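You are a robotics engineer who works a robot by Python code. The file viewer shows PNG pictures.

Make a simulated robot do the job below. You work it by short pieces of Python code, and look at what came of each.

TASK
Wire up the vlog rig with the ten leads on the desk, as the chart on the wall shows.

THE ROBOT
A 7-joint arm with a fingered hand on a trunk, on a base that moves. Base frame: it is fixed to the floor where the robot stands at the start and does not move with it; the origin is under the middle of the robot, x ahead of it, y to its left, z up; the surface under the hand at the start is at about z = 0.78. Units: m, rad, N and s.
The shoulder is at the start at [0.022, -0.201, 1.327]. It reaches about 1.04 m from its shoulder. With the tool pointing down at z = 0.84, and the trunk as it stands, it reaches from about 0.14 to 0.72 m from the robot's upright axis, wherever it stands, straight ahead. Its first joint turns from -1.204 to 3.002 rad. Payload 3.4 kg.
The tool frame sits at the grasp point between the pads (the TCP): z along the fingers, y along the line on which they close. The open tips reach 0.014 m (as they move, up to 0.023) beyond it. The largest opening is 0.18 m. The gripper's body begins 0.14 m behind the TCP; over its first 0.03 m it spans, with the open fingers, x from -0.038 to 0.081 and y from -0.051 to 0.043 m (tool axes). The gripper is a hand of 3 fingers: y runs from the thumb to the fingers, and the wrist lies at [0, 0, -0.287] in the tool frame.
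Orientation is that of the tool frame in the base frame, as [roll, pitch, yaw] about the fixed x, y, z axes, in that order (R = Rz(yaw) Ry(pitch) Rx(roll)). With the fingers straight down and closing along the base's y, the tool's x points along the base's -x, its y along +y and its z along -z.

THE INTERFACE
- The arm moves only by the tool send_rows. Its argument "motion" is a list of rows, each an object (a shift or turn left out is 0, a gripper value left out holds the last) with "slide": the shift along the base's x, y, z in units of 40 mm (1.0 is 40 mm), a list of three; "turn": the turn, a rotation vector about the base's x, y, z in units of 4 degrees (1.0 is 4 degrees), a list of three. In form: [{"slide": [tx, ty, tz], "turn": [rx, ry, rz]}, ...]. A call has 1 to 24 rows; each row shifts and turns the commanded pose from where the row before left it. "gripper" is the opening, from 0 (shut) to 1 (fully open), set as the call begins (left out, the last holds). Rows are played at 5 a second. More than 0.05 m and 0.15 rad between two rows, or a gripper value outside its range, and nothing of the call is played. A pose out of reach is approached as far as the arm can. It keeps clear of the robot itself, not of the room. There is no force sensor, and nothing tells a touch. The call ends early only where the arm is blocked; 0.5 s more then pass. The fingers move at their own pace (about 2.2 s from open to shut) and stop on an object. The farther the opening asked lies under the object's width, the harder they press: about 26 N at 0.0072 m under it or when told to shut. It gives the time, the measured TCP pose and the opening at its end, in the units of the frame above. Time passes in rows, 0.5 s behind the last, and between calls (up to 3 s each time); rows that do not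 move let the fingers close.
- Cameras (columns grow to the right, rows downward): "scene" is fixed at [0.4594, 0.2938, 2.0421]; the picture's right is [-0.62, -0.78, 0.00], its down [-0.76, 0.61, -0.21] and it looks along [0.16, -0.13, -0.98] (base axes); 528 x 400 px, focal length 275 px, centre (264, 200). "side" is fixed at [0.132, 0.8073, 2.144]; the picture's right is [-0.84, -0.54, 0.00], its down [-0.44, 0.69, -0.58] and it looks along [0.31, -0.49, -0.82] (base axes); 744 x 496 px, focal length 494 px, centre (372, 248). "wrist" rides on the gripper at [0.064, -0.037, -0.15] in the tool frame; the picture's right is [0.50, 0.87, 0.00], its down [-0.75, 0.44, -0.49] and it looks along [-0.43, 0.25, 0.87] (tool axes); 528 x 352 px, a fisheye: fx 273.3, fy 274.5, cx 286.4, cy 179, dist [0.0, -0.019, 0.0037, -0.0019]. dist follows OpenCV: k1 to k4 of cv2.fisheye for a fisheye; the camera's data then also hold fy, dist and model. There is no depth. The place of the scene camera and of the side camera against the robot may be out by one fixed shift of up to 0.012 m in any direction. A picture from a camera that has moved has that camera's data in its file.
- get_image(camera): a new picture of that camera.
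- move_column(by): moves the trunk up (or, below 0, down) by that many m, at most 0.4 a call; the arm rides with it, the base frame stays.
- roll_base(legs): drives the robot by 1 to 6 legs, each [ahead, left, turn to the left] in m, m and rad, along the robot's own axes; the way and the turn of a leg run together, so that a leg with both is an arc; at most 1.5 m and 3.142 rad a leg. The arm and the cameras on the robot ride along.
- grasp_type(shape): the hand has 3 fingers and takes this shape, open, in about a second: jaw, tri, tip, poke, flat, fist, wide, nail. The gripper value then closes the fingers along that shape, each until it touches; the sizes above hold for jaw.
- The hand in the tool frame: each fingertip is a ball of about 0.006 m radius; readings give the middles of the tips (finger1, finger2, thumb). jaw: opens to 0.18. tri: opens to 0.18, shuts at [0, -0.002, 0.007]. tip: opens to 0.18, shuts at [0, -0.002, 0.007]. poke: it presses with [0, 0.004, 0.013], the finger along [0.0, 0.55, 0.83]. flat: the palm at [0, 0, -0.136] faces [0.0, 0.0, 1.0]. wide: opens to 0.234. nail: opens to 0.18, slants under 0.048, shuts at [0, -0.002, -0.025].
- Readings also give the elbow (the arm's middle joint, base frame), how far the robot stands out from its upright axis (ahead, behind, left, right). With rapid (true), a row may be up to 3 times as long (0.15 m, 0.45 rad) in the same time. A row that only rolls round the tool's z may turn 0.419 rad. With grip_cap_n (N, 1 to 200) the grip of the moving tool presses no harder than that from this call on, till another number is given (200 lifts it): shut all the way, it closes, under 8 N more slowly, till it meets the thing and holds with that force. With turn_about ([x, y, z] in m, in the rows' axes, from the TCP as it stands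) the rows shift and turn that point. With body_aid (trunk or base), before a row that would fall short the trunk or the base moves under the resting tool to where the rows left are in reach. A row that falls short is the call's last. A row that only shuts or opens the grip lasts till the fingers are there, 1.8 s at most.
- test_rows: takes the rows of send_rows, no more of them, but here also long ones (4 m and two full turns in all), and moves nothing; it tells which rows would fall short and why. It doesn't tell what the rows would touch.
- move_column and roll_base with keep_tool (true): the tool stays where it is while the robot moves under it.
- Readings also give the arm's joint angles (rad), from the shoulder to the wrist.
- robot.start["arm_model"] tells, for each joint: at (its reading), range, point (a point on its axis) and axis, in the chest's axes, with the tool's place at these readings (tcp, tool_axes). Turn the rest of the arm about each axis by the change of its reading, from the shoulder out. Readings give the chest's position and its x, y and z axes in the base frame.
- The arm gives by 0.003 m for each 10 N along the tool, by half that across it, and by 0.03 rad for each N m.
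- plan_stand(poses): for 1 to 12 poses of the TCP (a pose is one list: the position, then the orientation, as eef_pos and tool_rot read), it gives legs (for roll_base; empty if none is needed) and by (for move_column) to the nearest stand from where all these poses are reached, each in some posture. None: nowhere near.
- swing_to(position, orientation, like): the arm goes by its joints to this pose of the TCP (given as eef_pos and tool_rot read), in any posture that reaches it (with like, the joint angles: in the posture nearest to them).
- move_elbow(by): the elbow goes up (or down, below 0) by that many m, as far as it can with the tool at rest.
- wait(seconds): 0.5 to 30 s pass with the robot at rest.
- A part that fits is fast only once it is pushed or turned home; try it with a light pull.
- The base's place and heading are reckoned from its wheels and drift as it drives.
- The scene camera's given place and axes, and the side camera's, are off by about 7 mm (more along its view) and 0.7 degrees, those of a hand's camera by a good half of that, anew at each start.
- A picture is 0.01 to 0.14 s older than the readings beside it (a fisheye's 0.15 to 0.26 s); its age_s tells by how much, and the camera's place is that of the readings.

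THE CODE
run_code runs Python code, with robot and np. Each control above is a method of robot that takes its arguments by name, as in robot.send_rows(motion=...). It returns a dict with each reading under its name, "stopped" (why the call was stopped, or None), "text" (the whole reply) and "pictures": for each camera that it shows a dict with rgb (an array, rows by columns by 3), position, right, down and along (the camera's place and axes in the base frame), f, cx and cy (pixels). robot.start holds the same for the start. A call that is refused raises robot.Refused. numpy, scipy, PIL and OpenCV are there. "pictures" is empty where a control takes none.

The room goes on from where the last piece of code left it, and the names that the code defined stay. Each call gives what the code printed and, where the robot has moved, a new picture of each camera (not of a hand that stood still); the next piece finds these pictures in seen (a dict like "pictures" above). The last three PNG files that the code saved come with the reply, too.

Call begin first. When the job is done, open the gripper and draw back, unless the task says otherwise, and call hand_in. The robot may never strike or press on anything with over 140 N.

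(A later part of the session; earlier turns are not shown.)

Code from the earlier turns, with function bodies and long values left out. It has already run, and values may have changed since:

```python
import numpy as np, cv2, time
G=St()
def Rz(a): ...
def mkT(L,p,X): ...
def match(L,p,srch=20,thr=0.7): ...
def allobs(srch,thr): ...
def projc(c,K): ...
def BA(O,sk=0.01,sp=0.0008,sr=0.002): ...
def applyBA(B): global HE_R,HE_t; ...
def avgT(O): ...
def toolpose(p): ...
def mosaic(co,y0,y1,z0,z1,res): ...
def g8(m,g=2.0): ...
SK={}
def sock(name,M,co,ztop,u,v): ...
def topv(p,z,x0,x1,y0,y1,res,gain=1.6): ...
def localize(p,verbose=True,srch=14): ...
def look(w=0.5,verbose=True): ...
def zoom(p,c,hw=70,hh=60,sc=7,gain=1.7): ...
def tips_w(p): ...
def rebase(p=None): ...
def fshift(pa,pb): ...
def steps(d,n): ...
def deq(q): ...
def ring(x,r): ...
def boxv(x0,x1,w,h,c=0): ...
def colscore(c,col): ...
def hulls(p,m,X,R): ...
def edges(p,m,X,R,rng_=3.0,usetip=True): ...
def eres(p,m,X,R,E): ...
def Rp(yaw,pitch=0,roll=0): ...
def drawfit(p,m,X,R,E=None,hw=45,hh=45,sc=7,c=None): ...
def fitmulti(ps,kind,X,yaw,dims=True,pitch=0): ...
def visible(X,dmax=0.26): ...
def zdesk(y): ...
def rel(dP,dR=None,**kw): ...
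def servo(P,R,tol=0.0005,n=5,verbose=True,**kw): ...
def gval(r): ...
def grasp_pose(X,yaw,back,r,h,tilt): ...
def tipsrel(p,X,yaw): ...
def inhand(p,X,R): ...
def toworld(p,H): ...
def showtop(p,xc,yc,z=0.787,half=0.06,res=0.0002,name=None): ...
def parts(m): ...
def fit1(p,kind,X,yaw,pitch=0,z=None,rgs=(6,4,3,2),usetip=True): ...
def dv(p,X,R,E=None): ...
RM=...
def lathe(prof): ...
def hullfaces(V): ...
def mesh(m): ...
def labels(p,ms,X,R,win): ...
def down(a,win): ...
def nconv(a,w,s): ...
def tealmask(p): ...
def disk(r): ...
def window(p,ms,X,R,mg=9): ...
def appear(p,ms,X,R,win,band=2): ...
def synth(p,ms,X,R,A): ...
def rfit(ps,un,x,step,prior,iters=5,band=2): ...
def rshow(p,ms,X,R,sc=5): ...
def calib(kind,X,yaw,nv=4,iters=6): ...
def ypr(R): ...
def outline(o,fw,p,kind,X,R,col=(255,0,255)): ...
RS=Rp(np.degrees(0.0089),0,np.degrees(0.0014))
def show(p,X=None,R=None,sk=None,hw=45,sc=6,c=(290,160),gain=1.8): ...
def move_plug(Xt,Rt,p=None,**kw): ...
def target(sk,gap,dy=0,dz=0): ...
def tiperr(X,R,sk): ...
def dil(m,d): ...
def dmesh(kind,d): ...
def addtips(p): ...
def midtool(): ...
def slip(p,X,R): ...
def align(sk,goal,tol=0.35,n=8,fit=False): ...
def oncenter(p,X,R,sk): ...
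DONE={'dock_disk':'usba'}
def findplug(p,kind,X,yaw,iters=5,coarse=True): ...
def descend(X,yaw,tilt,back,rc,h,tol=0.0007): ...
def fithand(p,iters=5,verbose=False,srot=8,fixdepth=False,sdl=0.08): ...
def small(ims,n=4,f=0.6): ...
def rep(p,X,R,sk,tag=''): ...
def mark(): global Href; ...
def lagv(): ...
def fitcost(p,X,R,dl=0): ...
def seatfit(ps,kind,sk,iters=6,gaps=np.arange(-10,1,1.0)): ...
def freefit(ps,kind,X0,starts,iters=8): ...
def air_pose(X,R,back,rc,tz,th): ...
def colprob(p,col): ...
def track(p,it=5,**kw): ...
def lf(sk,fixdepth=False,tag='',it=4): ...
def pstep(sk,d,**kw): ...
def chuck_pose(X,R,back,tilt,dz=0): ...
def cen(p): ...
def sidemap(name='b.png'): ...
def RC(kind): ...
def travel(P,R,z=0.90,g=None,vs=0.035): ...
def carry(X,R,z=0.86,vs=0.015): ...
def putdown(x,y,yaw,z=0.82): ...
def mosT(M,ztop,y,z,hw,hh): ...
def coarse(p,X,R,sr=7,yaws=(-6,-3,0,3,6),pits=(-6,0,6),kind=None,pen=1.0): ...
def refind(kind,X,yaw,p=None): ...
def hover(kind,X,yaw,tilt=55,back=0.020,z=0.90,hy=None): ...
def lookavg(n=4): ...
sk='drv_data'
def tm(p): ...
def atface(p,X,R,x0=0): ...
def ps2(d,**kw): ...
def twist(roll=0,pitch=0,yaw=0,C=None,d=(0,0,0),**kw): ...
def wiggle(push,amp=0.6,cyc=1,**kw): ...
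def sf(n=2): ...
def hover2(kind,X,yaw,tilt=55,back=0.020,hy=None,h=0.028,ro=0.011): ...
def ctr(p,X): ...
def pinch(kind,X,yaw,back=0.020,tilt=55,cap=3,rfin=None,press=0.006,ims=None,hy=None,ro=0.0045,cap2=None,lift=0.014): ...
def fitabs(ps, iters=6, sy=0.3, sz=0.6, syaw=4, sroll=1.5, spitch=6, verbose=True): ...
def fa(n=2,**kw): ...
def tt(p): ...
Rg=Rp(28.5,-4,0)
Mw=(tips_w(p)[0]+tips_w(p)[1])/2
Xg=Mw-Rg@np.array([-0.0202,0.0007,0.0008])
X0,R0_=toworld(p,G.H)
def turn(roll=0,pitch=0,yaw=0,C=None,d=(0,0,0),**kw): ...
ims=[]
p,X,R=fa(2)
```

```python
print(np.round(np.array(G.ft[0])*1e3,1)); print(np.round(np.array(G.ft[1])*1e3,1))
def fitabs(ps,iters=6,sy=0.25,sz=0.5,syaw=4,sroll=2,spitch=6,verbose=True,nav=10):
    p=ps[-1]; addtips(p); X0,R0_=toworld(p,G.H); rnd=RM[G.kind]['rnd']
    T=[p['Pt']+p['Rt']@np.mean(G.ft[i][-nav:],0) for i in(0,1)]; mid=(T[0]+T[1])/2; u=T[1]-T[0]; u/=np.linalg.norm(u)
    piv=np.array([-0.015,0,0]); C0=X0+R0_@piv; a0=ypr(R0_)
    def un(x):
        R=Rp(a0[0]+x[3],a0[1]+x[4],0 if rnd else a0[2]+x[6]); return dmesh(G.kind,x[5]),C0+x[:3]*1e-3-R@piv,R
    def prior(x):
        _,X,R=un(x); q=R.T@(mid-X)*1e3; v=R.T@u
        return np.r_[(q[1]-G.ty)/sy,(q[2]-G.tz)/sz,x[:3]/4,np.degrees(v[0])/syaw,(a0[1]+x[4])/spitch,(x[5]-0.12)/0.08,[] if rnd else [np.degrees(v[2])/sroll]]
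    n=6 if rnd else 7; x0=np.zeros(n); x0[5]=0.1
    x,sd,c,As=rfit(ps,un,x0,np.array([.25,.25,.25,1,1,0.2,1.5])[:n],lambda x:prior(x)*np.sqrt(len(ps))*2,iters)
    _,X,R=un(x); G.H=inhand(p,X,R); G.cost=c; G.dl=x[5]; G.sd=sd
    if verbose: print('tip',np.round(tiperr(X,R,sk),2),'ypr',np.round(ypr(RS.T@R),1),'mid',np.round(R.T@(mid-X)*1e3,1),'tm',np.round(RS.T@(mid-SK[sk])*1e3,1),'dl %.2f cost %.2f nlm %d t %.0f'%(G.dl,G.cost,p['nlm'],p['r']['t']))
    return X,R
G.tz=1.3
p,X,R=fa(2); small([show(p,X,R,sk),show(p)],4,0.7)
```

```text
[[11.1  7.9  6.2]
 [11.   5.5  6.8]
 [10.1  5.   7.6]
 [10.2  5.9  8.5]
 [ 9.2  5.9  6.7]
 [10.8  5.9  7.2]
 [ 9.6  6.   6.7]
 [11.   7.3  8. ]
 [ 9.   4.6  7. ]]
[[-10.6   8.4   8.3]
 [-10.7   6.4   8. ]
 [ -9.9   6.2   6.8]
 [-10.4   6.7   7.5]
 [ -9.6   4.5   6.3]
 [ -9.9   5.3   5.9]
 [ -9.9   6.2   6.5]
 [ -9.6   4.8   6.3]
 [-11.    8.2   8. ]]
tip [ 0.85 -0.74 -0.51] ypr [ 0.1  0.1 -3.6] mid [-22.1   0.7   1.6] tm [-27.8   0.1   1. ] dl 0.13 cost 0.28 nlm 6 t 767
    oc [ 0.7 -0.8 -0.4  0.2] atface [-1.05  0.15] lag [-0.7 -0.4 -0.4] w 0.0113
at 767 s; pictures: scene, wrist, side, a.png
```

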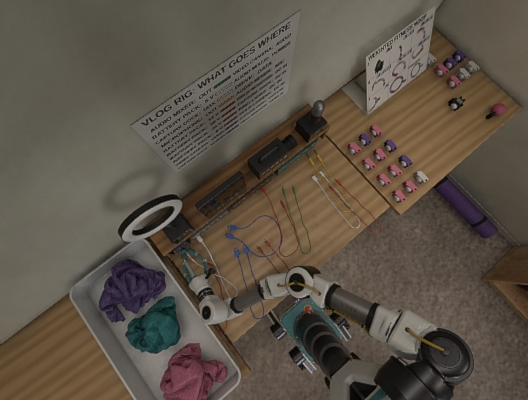

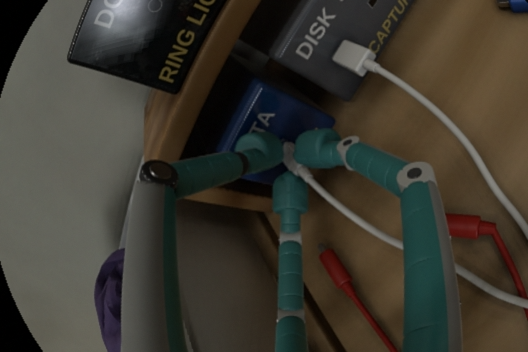

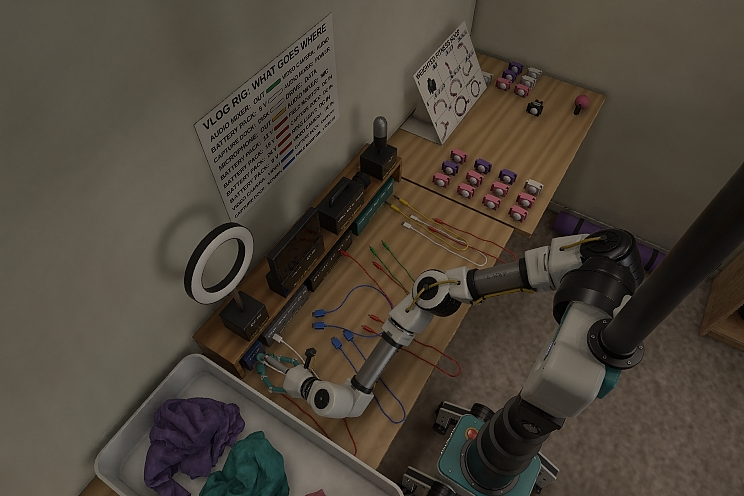

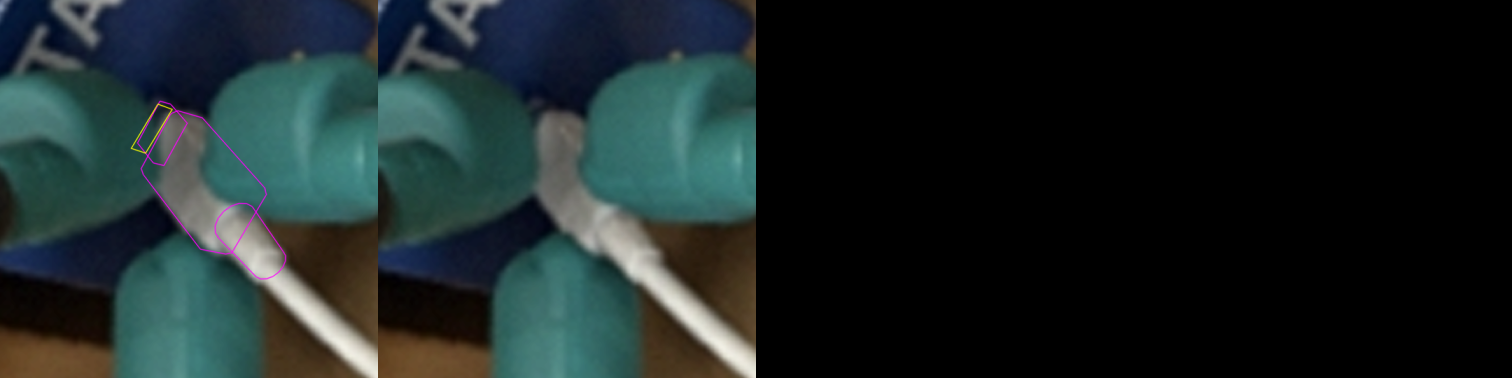

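```python
ims=[]
rel(RS@np.array([0.3,0.5,0.3])*1e-3); p,X,R=fa(1); ims.append(show(p,X,R,sk))
rel([0,0,0],gripper=gval(0.0094),grip_cap_n=200,hold=1); G.ft=[[],[],[]]
p,X,R=fa(1); ims.append(show(p,X,R,sk)); print(tt(p))
p,X,R=fa(1); ims.append(show(p)); print(tt(p))
small(ims,4,0.7)
```

```text
tip [ 0.22 -0.21 -0.72] ypr [-3.  -1.3  0.7] mid [-21.    0.6   1.3] tm [-27.1   1.8   1.2] dl 0.12 cost 0.33 nlm 6 t 768
    oc [-0.5 -0.4 -0.2  0.9] atface [-0.28 -0.55] lag [-0.6  0.8 -0.7] w 0.0112
tip [ 0.89 -0.38 -1.49] ypr [-1.1 -0.7 -0.1] mid [-21.    0.4   0.7] tm [-26.6   0.5  -0.5] dl 0.14 cost 0.32 nlm 6 t 770
    oc [-0.5 -0.9 -0.4  1.9] atface [-0.69 -0.79] lag [-0.1  0.2 -0.7] w 0.0087
[[11.3, 7.3, 8.6], [-10.0, 7.2, 7.6], [0.3, -9.8, 6.6]]
tip [ 0.07 -0.78  0.07] ypr [-3.2  1.3 -0.9] mid [-20.2   0.5   1.2] tm [-26.5   1.2   0.6] dl 0.13 cost 0.28 nlm 6 t 771
    oc [ 0.5 -0.6 -0.3 -0.6] atface [-0.81  0.12] lag [-0.5  0.5 -0.8] w 0.0079
[[10.6, 4.7, 7.8], [-11.0, 5.0, 7.6], [0.3, -9.8, 6.6]]
at 771 s; pictures: scene, wrist, side, a.png
```

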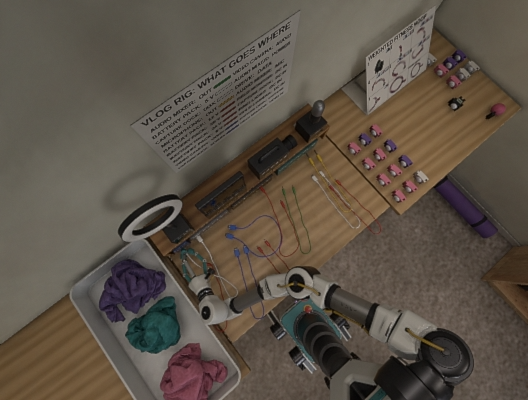

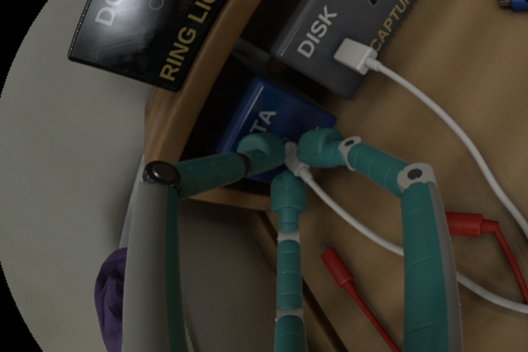

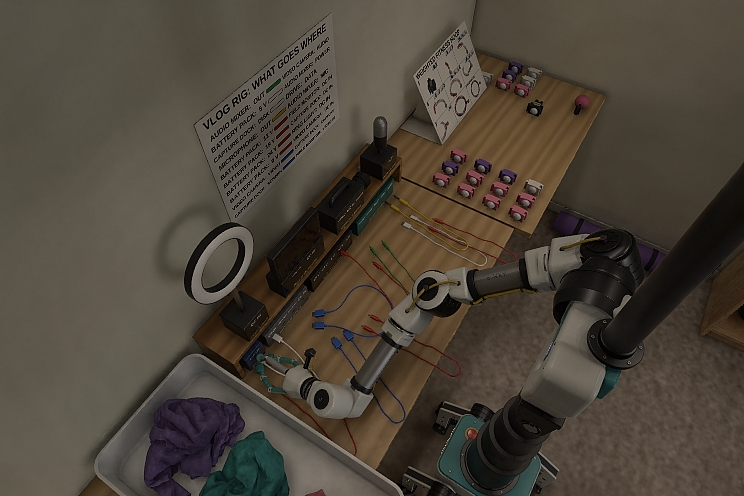

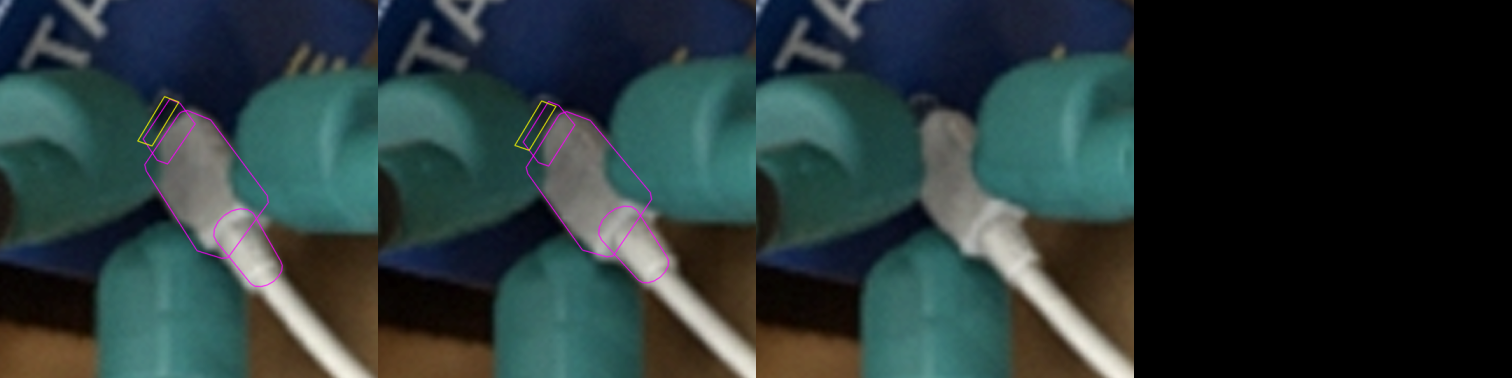

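```python
ims=[]
rel(RS@np.array([5,-0.5,0.5])*1e-3,vs=0.0025); p,X,R=fa(1); ims.append(show(p,X,R,sk)); ims.append(show(p)); print(tt(p))
small(ims,4,0.7)
```

```text
tip [ 1.28 -0.06 -0.29] ypr [-4.  -3.8 -0.9] mid [-19.3   0.6   1. ] tm [-24.3   2.3   2.4] dl 0.13 cost 0.32 nlm 6 t 772
    oc [ 1.  -0.2 -0.1  0.4] atface [-0.51  0.73] lag [-3.2  1.9  0.4] w 0.0085
[[9.8, 5.4, 7.5], [-11.0, 5.0, 7.6], [0.3, -9.8, 6.6]]
at 773 s; pictures: scene, wrist, side, a.png
```

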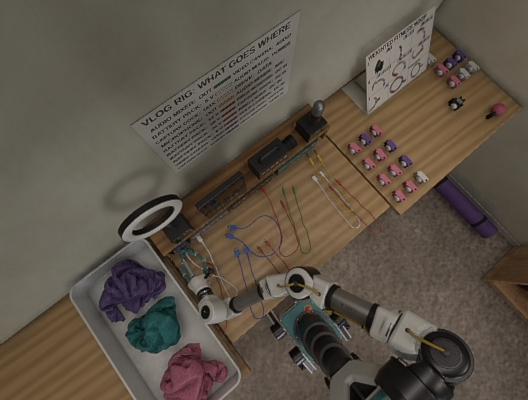

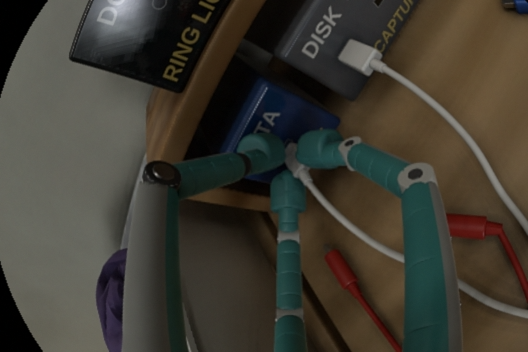

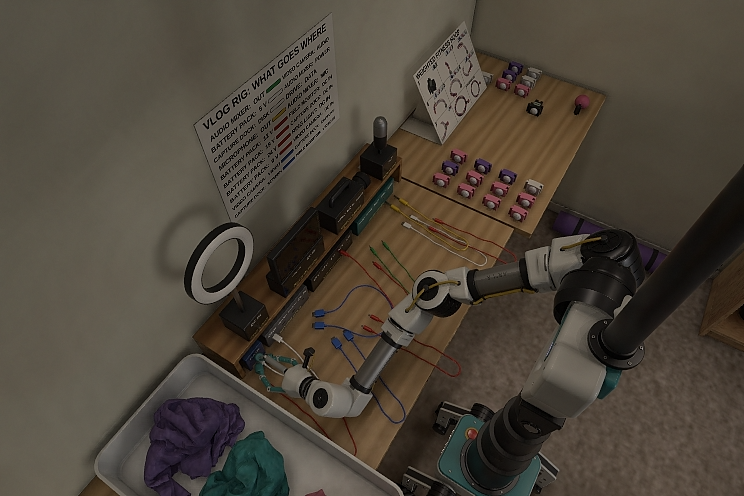

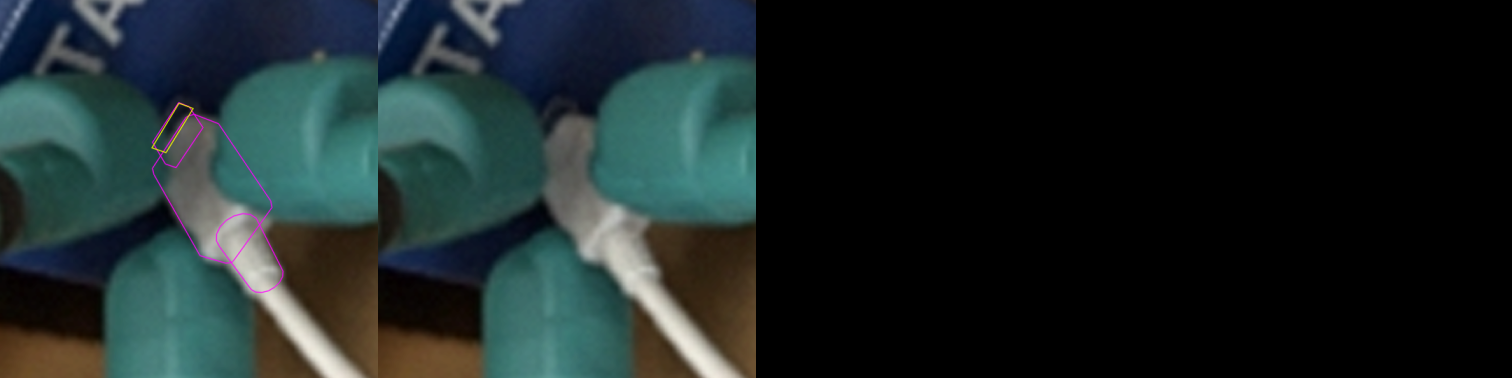

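```python
ims=[]
rel(RS@np.array([0.5,-1.8,-1.2])*1e-3,vs=0.001); p,X,R=fa(1); ims.append(show(p,X,R,sk)); ims.append(show(p)); print(tt(p))
small(ims,4,0.7)
```

```text
tip [ 2.65  0.06 -2.15] ypr [-0.3 -1.7 -2. ] mid [-19.9   0.5   1.3] tm [-23.8   0.7  -0.1] dl 0.13 cost 0.32 nlm 6 t 774
    oc [ 0.4 -0.8 -0.4  3. ] atface [-0.91 -0.05] lag [-3.2  2.1 -1. ] w 0.008
[[10.2, 5.5, 7.8], [-9.9, 5.7, 7.9], [0.3, -9.8, 6.6]]
at 774 s; pictures: scene, wrist, side, a.png
```

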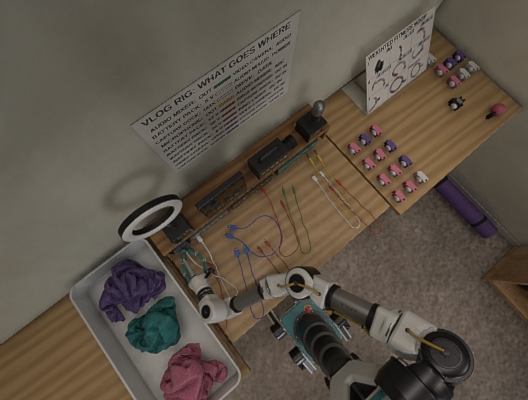

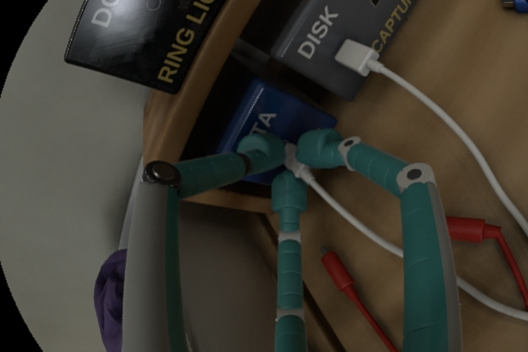

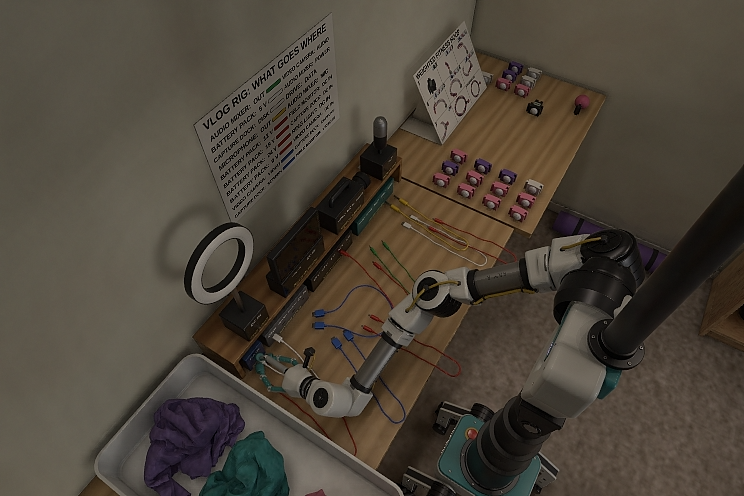

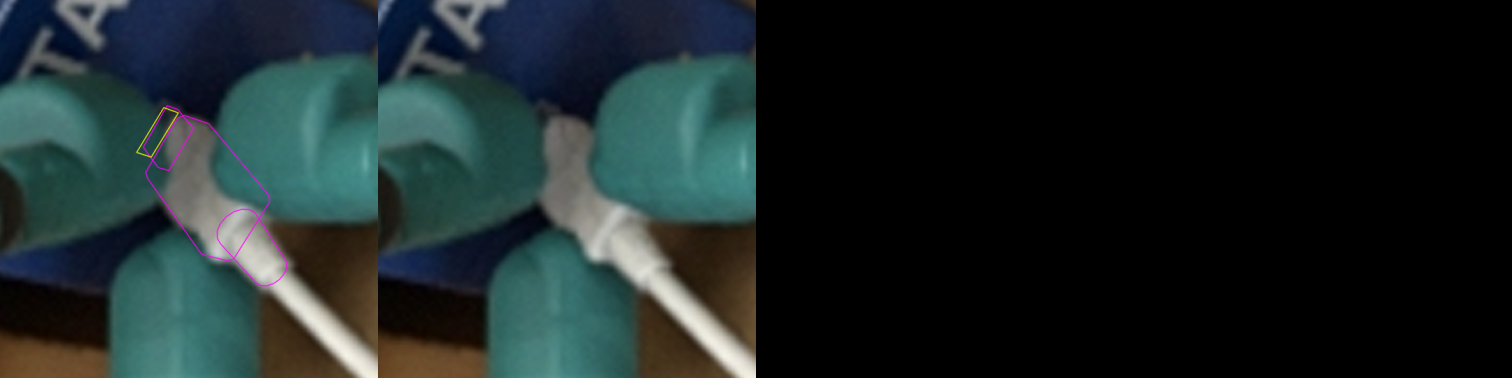

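```python
ims=[]
rel(RS@np.array([4,-0.7,0.3])*1e-3,vs=0.002); p,X,R=fa(1); ims.append(show(p,X,R,sk)); ims.append(show(p)); print(tt(p))
small(ims,4,0.7)
```

```text
tip [ 3.22  0.35 -1.59] ypr [ 0.5 -1.9 -2.2] mid [-19.6   0.6   1.2] tm [-22.8   0.7   0.4] dl 0.13 cost 0.35 nlm 6 t 776
    oc [ 1.4 -0.3 -0.1  2.4] atface [-0.84  0.97] lag [-6.2  2.7 -0.8] w 0.008
[[9.3, 5.2, 6.9], [-9.9, 5.7, 7.9], [0.3, -9.8, 6.6]]
at 776 s; pictures: scene, wrist, side, a.png
```

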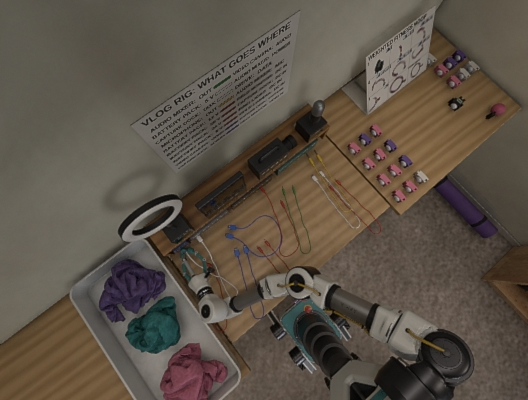

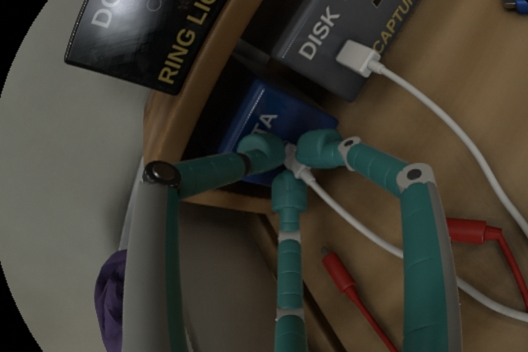

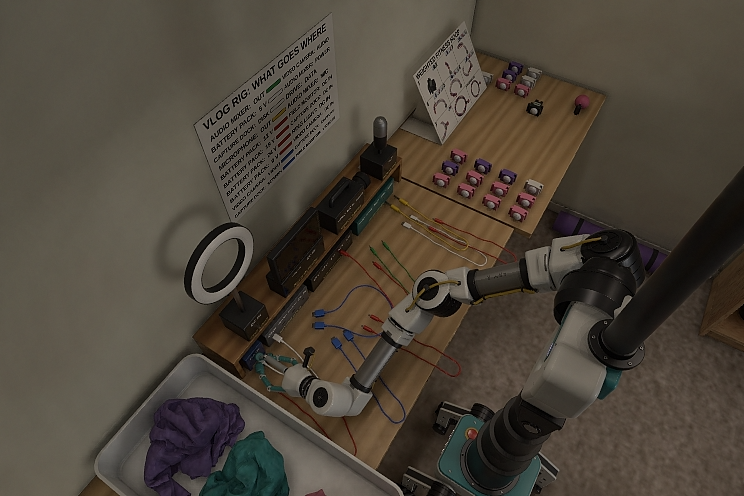

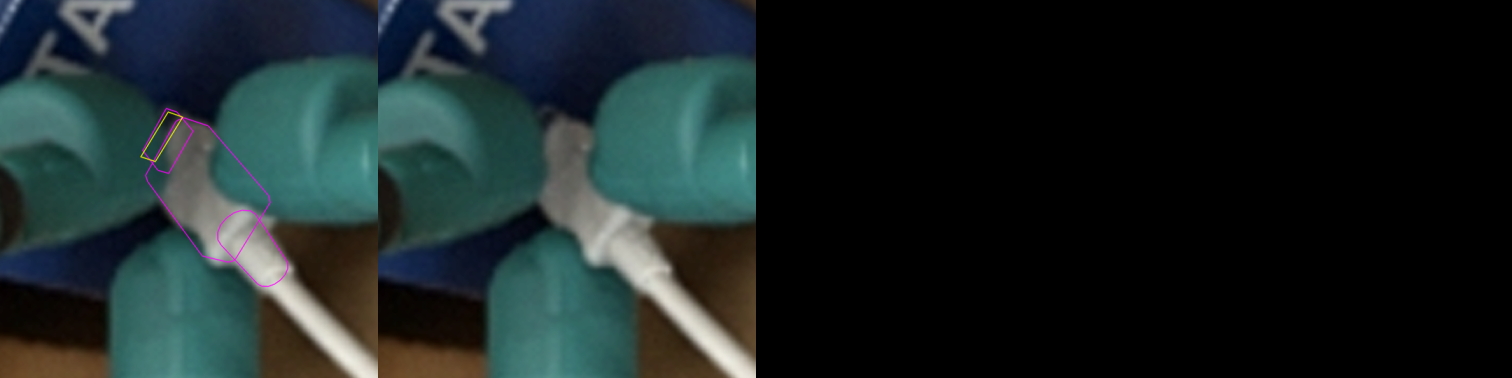

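```python
ims=[]
def probe(d,**kw):
    turn(d=d,**kw); p=look(0.5,False); X,R=fitabs([p],4,verbose=False); m=RS.T@(p['Pt']+p['Rt']@((np.mean(G.ft[0][-10:],0)+np.mean(G.ft[1][-10:],0))/2)-SK[sk])*1e3
    print(d,'tm',np.round(m,1),'oc',np.round(oncenter(p,X,R,sk),1),'ypr',np.round(ypr(RS.T@R),1),'lag',np.round(lagv(),1),'cost %.2f'%G.cost); return p,X,R
for d in [(0,0,1.2),(0,-1.0,0),(0,0,-1.2),(0,0,-1.0),(0,1.0,0),(0,0,1.0)]:
    p,X,R=probe(d); ims.append(show(p))
    if lagv()[0]>-3.5: break
small(ims,6,0.5)
```

```text
(0, 0, 1.2) tm [-22.    0.6   2.5] oc [ 2.7 -0.  -0.   0.7] ypr [ 0.1 -4.4 -1.5] lag [-5.6  2.7 -0. ] cost 0.34
(0, -1.0, 0) tm [-21.9   0.1   2.7] oc [ 2.2 -0.4 -0.2  1.2] ypr [ 0.7 -5.7 -0.9] lag [-5.4  3.2  0. ] cost 0.34
(0, 0, -1.2) tm [-22.1   0.4   1.7] oc [ 2.  -0.3 -0.1  1.6] ypr [ 0.7 -4.  -1.9] lag [-5.5  3.5  0.2] cost 0.30
(0, 0, -1.0) tm [-22.   -0.2   0.6] oc [ 1.9 -0.5 -0.2  1.8] ypr [ 1.7 -2.4 -1.6] lag [-5.4  2.9  0.2] cost 0.33
(0, 1.0, 0) tm [-21.7   0.    0.5] oc [ 3.2 -0.  -0.   0.9] ypr [ 1.6 -0.2 -2.1] lag [-5.2  2.1  0.1] cost 0.33
(0, 0, 1.0) tm [-21.7   0.2   0.5] oc [3.1 0.1 0.1 1.1] ypr [ 1.6 -0.3 -1.8] lag [-5.1  2.3 -1. ] cost 0.38
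at 782 s; pictures: scene, wrist, side, a.png
```

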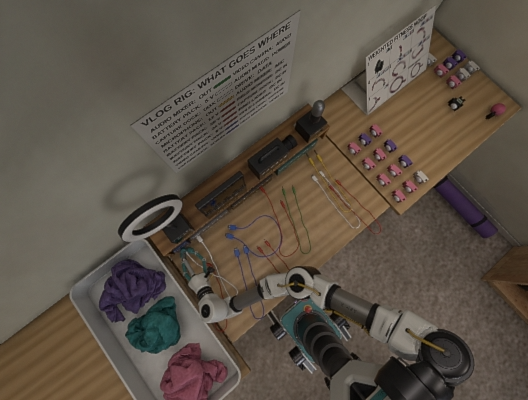

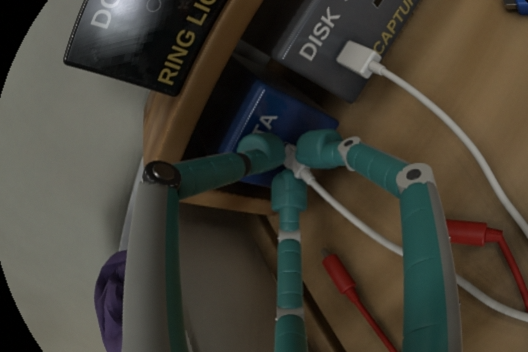

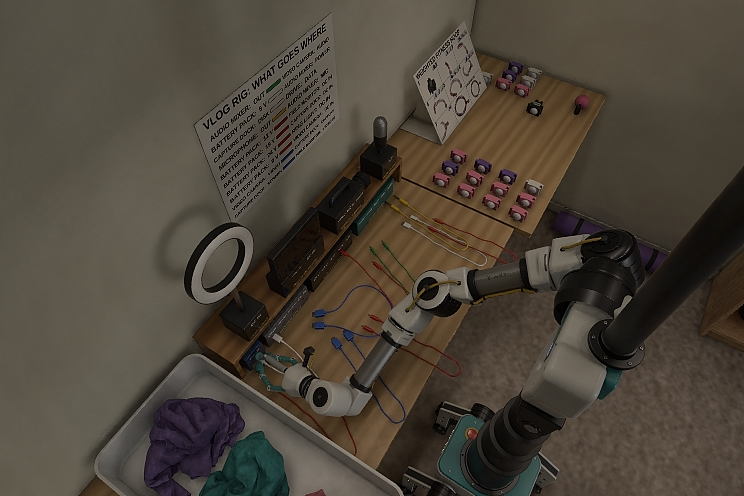

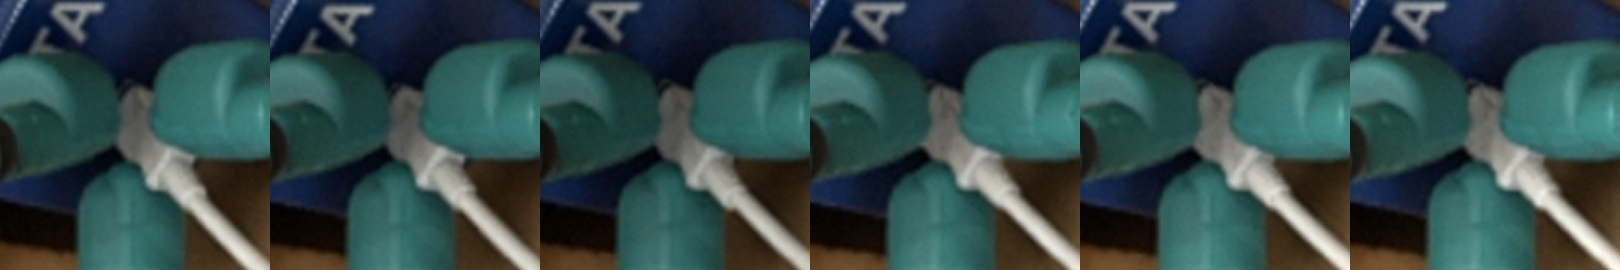

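```python
ims=[]
for d in [(2,-0.2,0.5),(2,-0.3,0)]:
    p,X,R=probe(d); ims.append(show(p,X,R,sk)); ims.append(show(p)); print(tt(p))
small(ims,4,0.7)
```

```text
(2, -0.2, 0.5) tm [-18.6  -0.1   1.6] oc [6.  0.2 0.1 0.9] ypr [ 2.3 -2.7 -1.8] lag [-4.1  2.2 -0.3] cost 0.34
[[9.3, 5.2, 6.9], [-9.6, 5.4, 6.9], [0.3, -9.8, 6.6]]
(2, -0.3, 0) tm [-17.9  -0.1   2.5] oc [ 6.  -0.  -0.   1.7] ypr [ 2.5 -5.6 -1.7] lag [-5.4  2.5  0.5] cost 0.39
[[9.3, 5.2, 6.9], [-9.6, 5.4, 6.9], [0.3, -9.8, 6.6]]
at 785 s; pictures: scene, wrist, side, a.png
```

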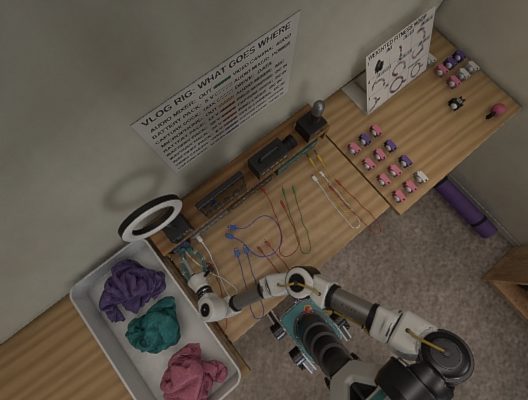

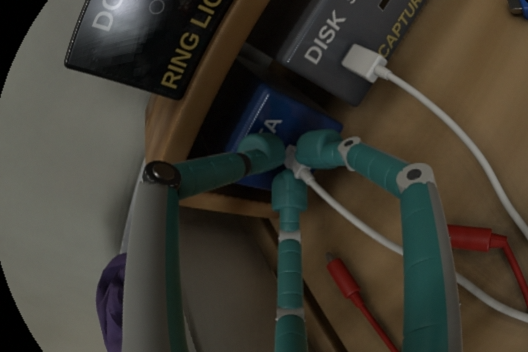

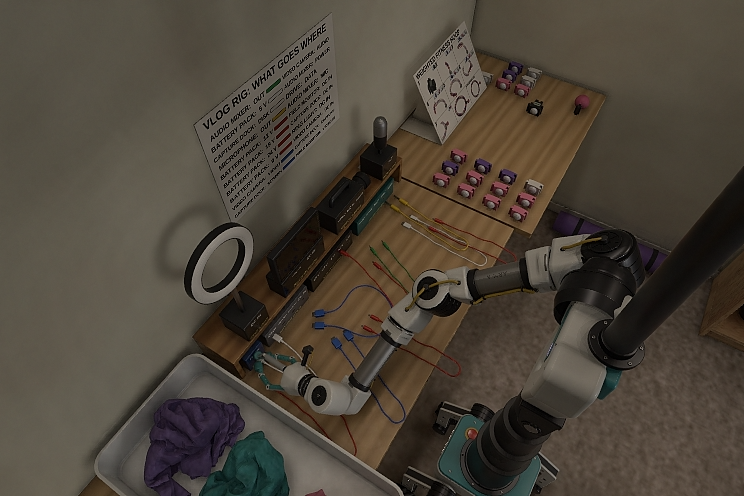

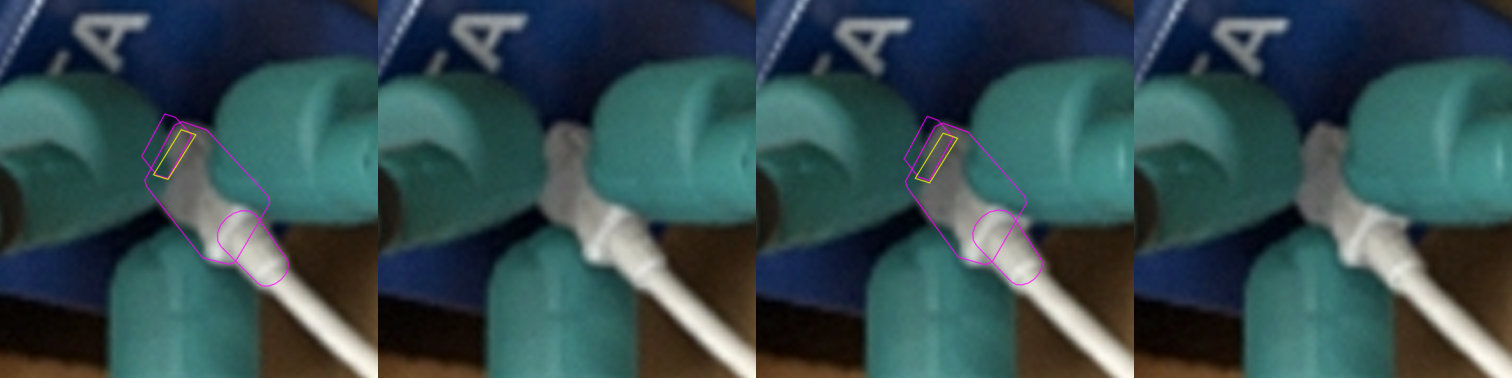

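```python
ims=[]
p,X,R=probe((2.5,0,-1.3)); 
p,X,R=probe((0,0.4,-0.4))
l=lagv(); p,X,R=probe((l[0],l[1]*0.9,0))
p,X,R=probe((-2.0,0,0))
p,X,R=probe((1.5,0,0))
rel([0,0,0],gripper=gval(0.017),hold=1); rel(RS@np.array([-20,0,3])*1e-3,vs=0.006,gripper=gval(0.022))
p,X,R=sf(3); ims+=[show(p,X,R,sk,c=(280,145)),show(p,c=(280,145))]
small(ims,4,0.8)
```

```text
(2.5, 0, -1.3) tm [-17.1  -0.1   2. ] oc [ 5.2 -0.2 -0.1  3. ] ypr [ 2.8 -6.7 -0.7] lag [-7.   2.6  1.3] cost 0.42
(0, 0.4, -0.4) tm [-17.1  -0.    2. ] oc [ 5.3 -0.3 -0.1  2.8] ypr [ 2.4 -6.1  0.1] lag [-7.   2.3  1.7] cost 0.40
(np.float64(-6.997651631722897), np.float64(2.0586516279523206), 0) tm [-18.4  -0.1   1.8] oc [ 6.  -0.1 -0.   0.5] ypr [ 1.4 -3.  -1.1] lag [-1.4  0.1  1.5] cost 0.33
(-2.0, 0, 0) tm [-18.9  -0.3   1.5] oc [ 6.2 -0.1 -0.  -0. ] ypr [ 1.3 -1.4 -1.6] lag [ 0.2 -0.1  1. ] cost 0.35
(1.5, 0, 0) tm [-18.9  -0.2   1.4] oc [ 5.9 -0.1 -0.   0.5] ypr [ 1.5 -1.8 -1.7] lag [-1.3 -0.   0.9] cost 0.31
drv_data body front (gap,y,z) [-1.38 -0.14  0.23] ypr [2.  1.6 0. ] dl 0.19 cost 0.27
    tm [-40.45  -0.12  -2.04] thumb [-24.1   0.2  27.7] froll 0.4 lag [ 0.2 -0.3 -0.5] w 0.0308 nlm 7
at 794 s; pictures: scene, wrist, side, a.png
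```

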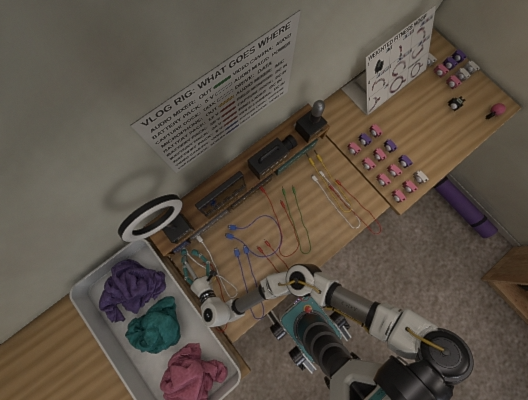

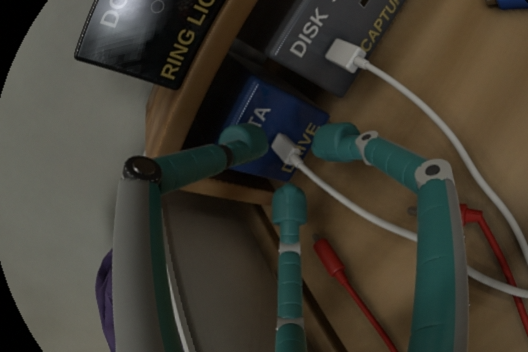

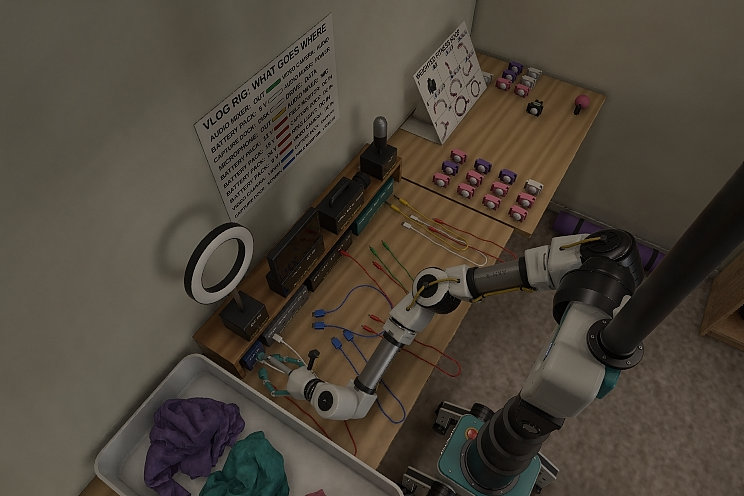

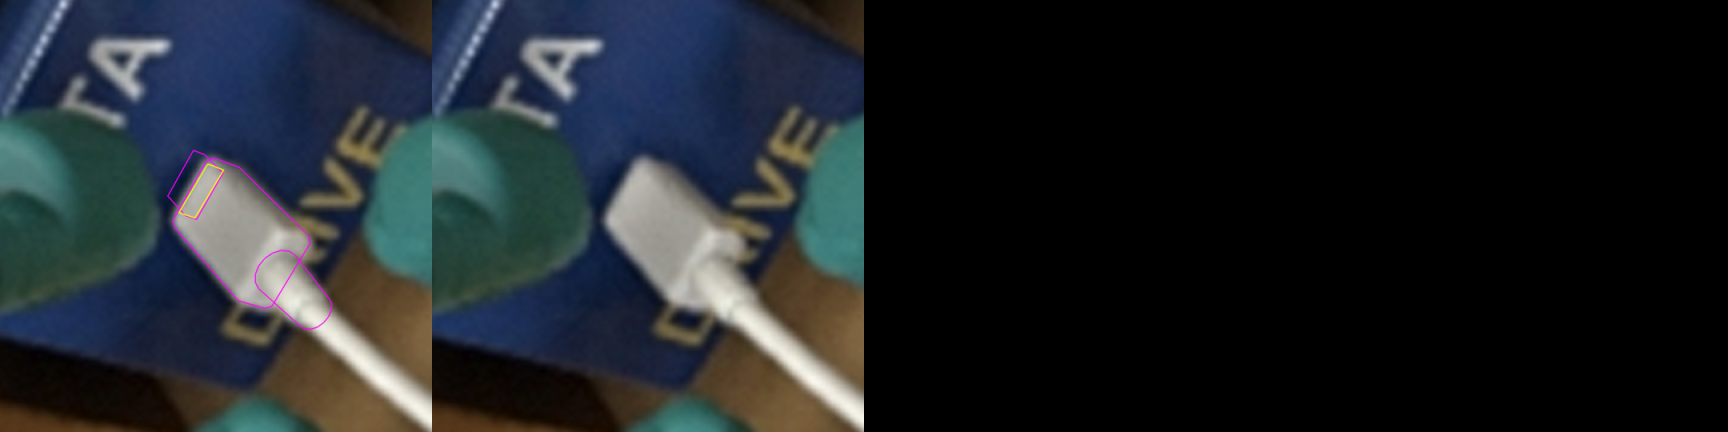

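```python
def chuck(kind,X,R,tilt=70,ro=0.017):
    G.kind=kind; P,Rt=chuck_pose(X,RS,RM[kind]['Lb']*1e-3+0.0075,tilt,0.0); p=G.p
    rel(P-p['Pt'],Rt@p['Rt'].T,vs=0.008,vr=0.05,gripper=gval(ro),grip_cap_n=200); p=servo(P,Rt,0.0008,3,False)
    rel([0,0,0],gripper=0,grip_cap_n=7,hold=5); p=look(0.5,False); mark(); print('chuck cen',np.round(cen(p),1),'w',G.r['width']); return p
def cpush(d):
    rel(RS@np.array(d)*1e-3,vs=0.002); p=look(0.5,False); print(np.round(d,1),'cen',np.round(cen(p),1),'lag',np.round(lagv(),1),'w',G.r['width']); return p
x0,(m_,X,R)=seatfit([G.p],'usbc',sk)
p=chuck('usbc',X,R); ims=[show(p,X,R,sk)]
c=cen(p); p=cpush([2,np.clip(0.5-c[1],-1,1),np.clip(-0.3-c[2],-1,1)])
for i in range(5):
    c=cen(p); p=cpush([2,np.clip(0.5-c[1],-1,1)*0.6,np.clip(-0.3-c[2],-1,1)*0.6])
    if lagv()[0]<-7.5: break
ims.append(show(p,X,R,sk)); small(ims,4,0.8)
```

```text
drv_data body front (gap,y,z) [-1.41 -0.14  0.19] ypr [ 2.   1.5 -0.4] dl 0.19 cost 0.28
chuck cen [-33.3   0.7   0. ] w 0.0023
[ 2.  -0.2 -0.3] cen [-33.    0.2  -0.3] lag [-1.6 -0.4  0.2] w 0.0017
[2.  0.2 0. ] cen [-32.5   0.6  -0.8] lag [-3.  -0.2  0.1] w 0.0021
[ 2.  -0.   0.3] cen [-30.9   1.3  -0.1] lag [-3.6  0.9  0.2] w 0.0008
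[ 2.  -0.5 -0.1] cen [-31.5   1.7  -1.4] lag [-5.3  1.4 -0.3] w 0.0009
[ 2.  -0.6  0.6] cen [-31.2   1.7  -2.1] lag [-7.  2. -1.] w 0.001
[ 2.  -0.6  0.6] cen [-30.6   1.4  -1.9] lag [-8.4  2.3 -1.1] w 0.002
at 809 s; pictures: scene, wrist, side, a.png
```

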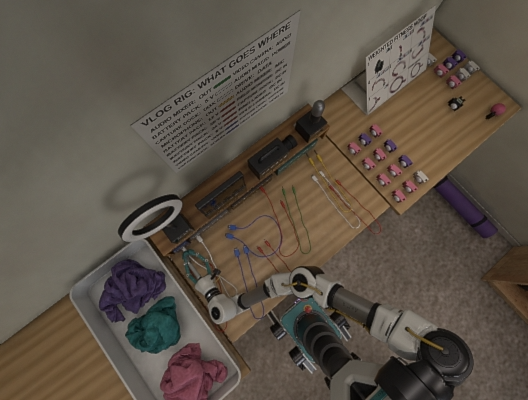

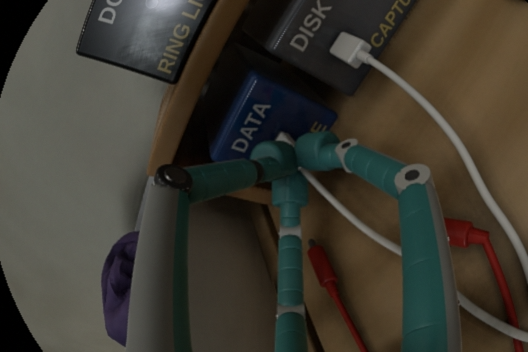

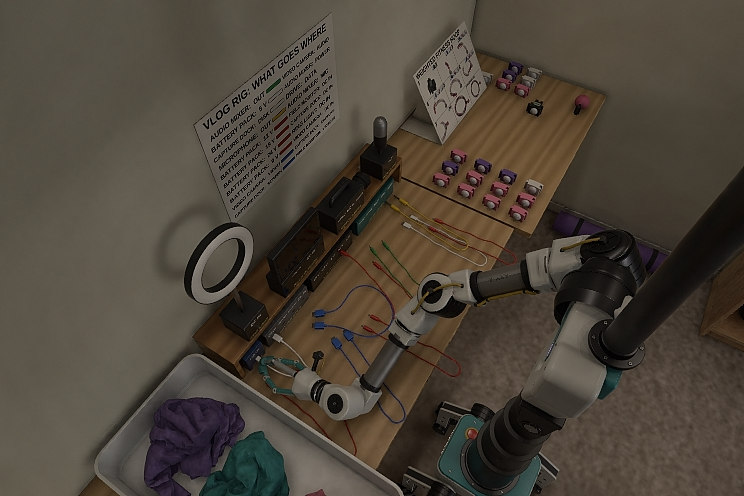

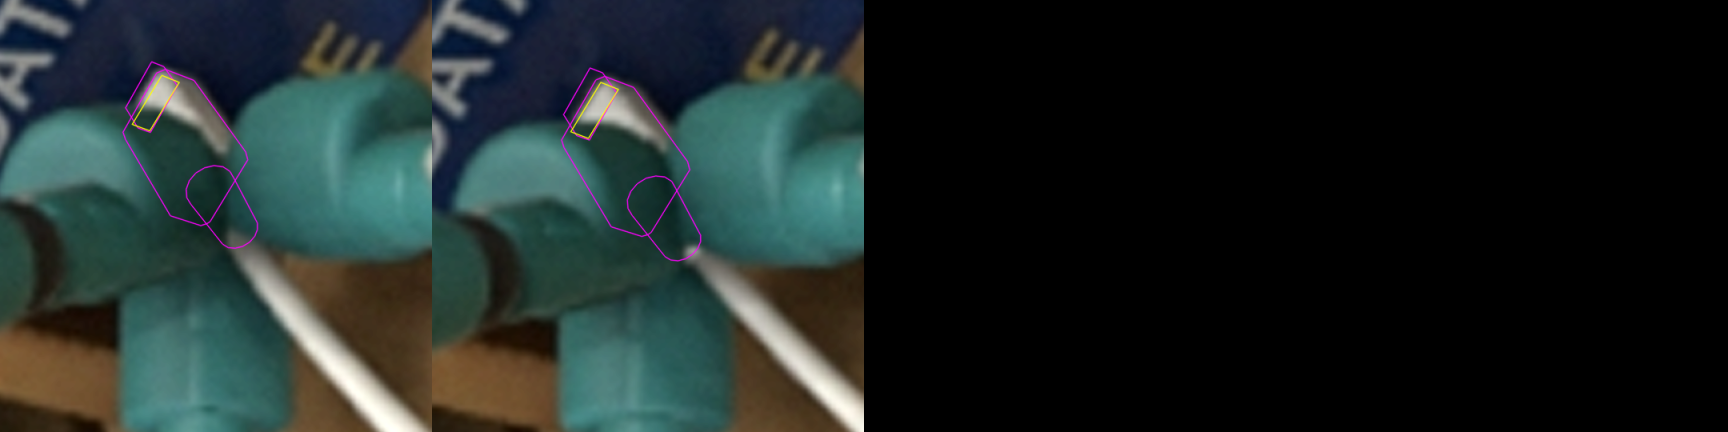

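```python
def unchuck(pull=1.5,back=(-18,0,4)):
    l=lagv(); cpush([l[0],l[1]*0.9,l[2]*0.9])
    if pull:
        l=lagv(); cpush([l[0]-pull,0,0]); cpush([pull*0.7,0,0])
    rel([0,0,0],gripper=gval(0.017),grip_cap_n=200,hold=1); p=G.p
    turn(pitch=-12,d=back,gripper=gval(0.022),vs=0.008,vr=0.05)
unchuck()
p,X,R=sf(3); small([show(p,X,R,sk,c=ctr(p,X)),show(p,c=ctr(p,X))],4,0.8)
DONE.append('drv_data') if isinstance(DONE,list) else print(DONE)
```

```text
[-8.4  2.1 -1. ] cen [-31.5   1.2  -0.9] lag [-1.1 -0.2 -0.8] w 0.0008
[-2.6  0.   0. ] cen [-31.8   0.7  -0.1] lag [ 0.6 -0.1 -0.6] w 0.0001
[1. 0. 0.] cen [-31.9   0.8   0.4] lag [-0.7 -0.1 -0.6] w 0.0001
drv_data body front (gap,y,z) [-4.98 -0.15  0.12] ypr [ 3.3 -1.4  1.8] dl 0.15 cost 0.38
    tm [-55.02   1.98  -5.35] thumb [-37.    2.5  22.4] froll 0.8 lag [-0.4  0.8 -0.8] w 0.0311 nlm 6
{'dock_disk': 'usba', 'b12': 'dc'}
at 817 s; pictures: scene, wrist, side, a.png
```

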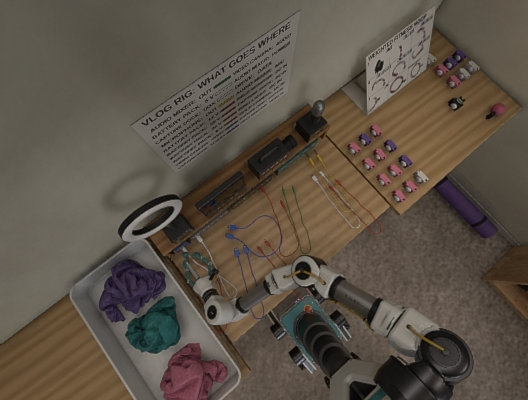

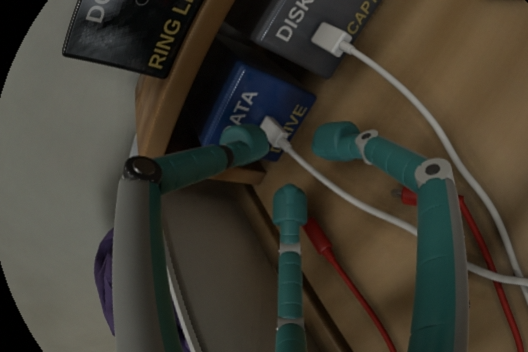

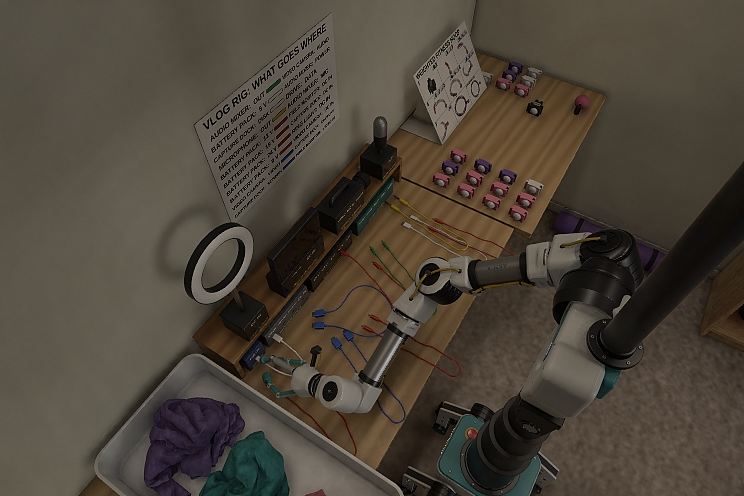

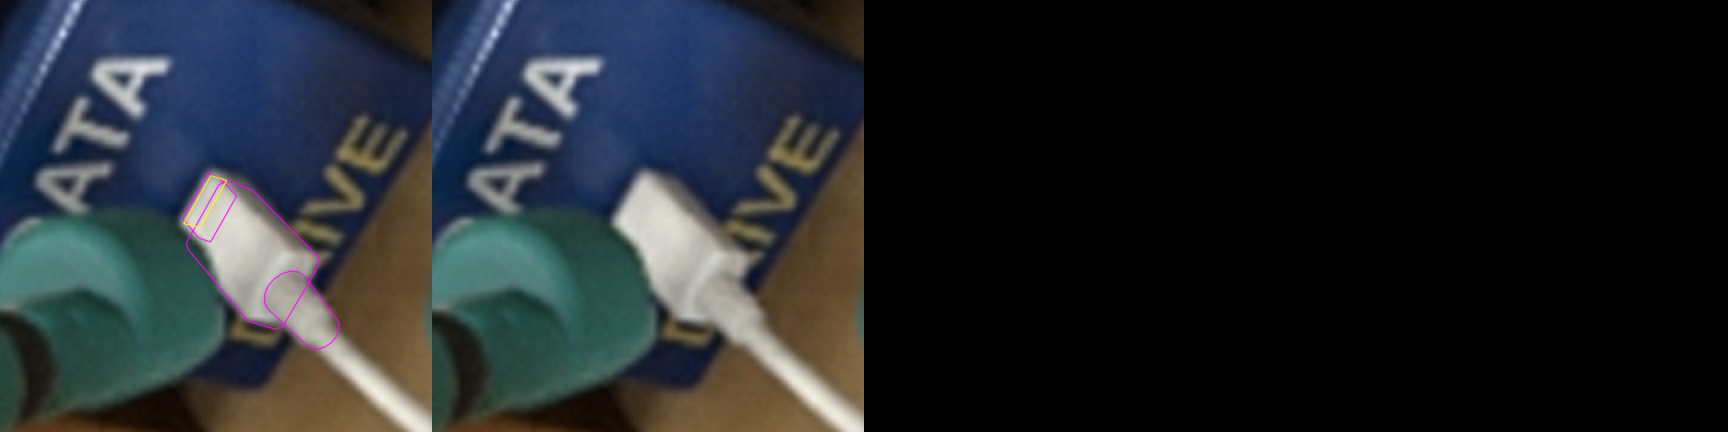

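```python
ps=[look(0.5,False) for _ in range(2)]; p=ps[-1]; ims=[]
for kind,s_ in(('usbc','drv_data'),('usba','dock_disk')):
    for g in(-1.0,-3.0):
        x,(m_,X,R)=seatfit(ps,kind,s_,8,gaps=[g]); ims.append(show(p,X,R,s_,c=ctr(p,X-RS[:,0]*0.012),hw=35,sc=6))
small(ims,4,0.9); DONE['drv_data']='usbc'
```

```text
drv_data body front (gap,y,z) [-1.59  0.26  0.26] ypr [1.6 3.1 1.3] dl 0.23 cost 0.31
drv_data body front (gap,y,z) [-3.8   0.05 -0.35] ypr [ 3.2 -1.5  0.1] dl 0.27 cost 0.37
dock_disk body front (gap,y,z) [-1.15 -0.02 -0.05] ypr [-0.9  0.  -0.1] dl 0.17 cost 0.18
dock_disk body front (gap,y,z) [-2.32 -0.06  0.77] ypr [-1.  -0.3 -0.3] dl 0.2 cost 0.2
at 818 s; pictures: scene, wrist, side, a.png
```

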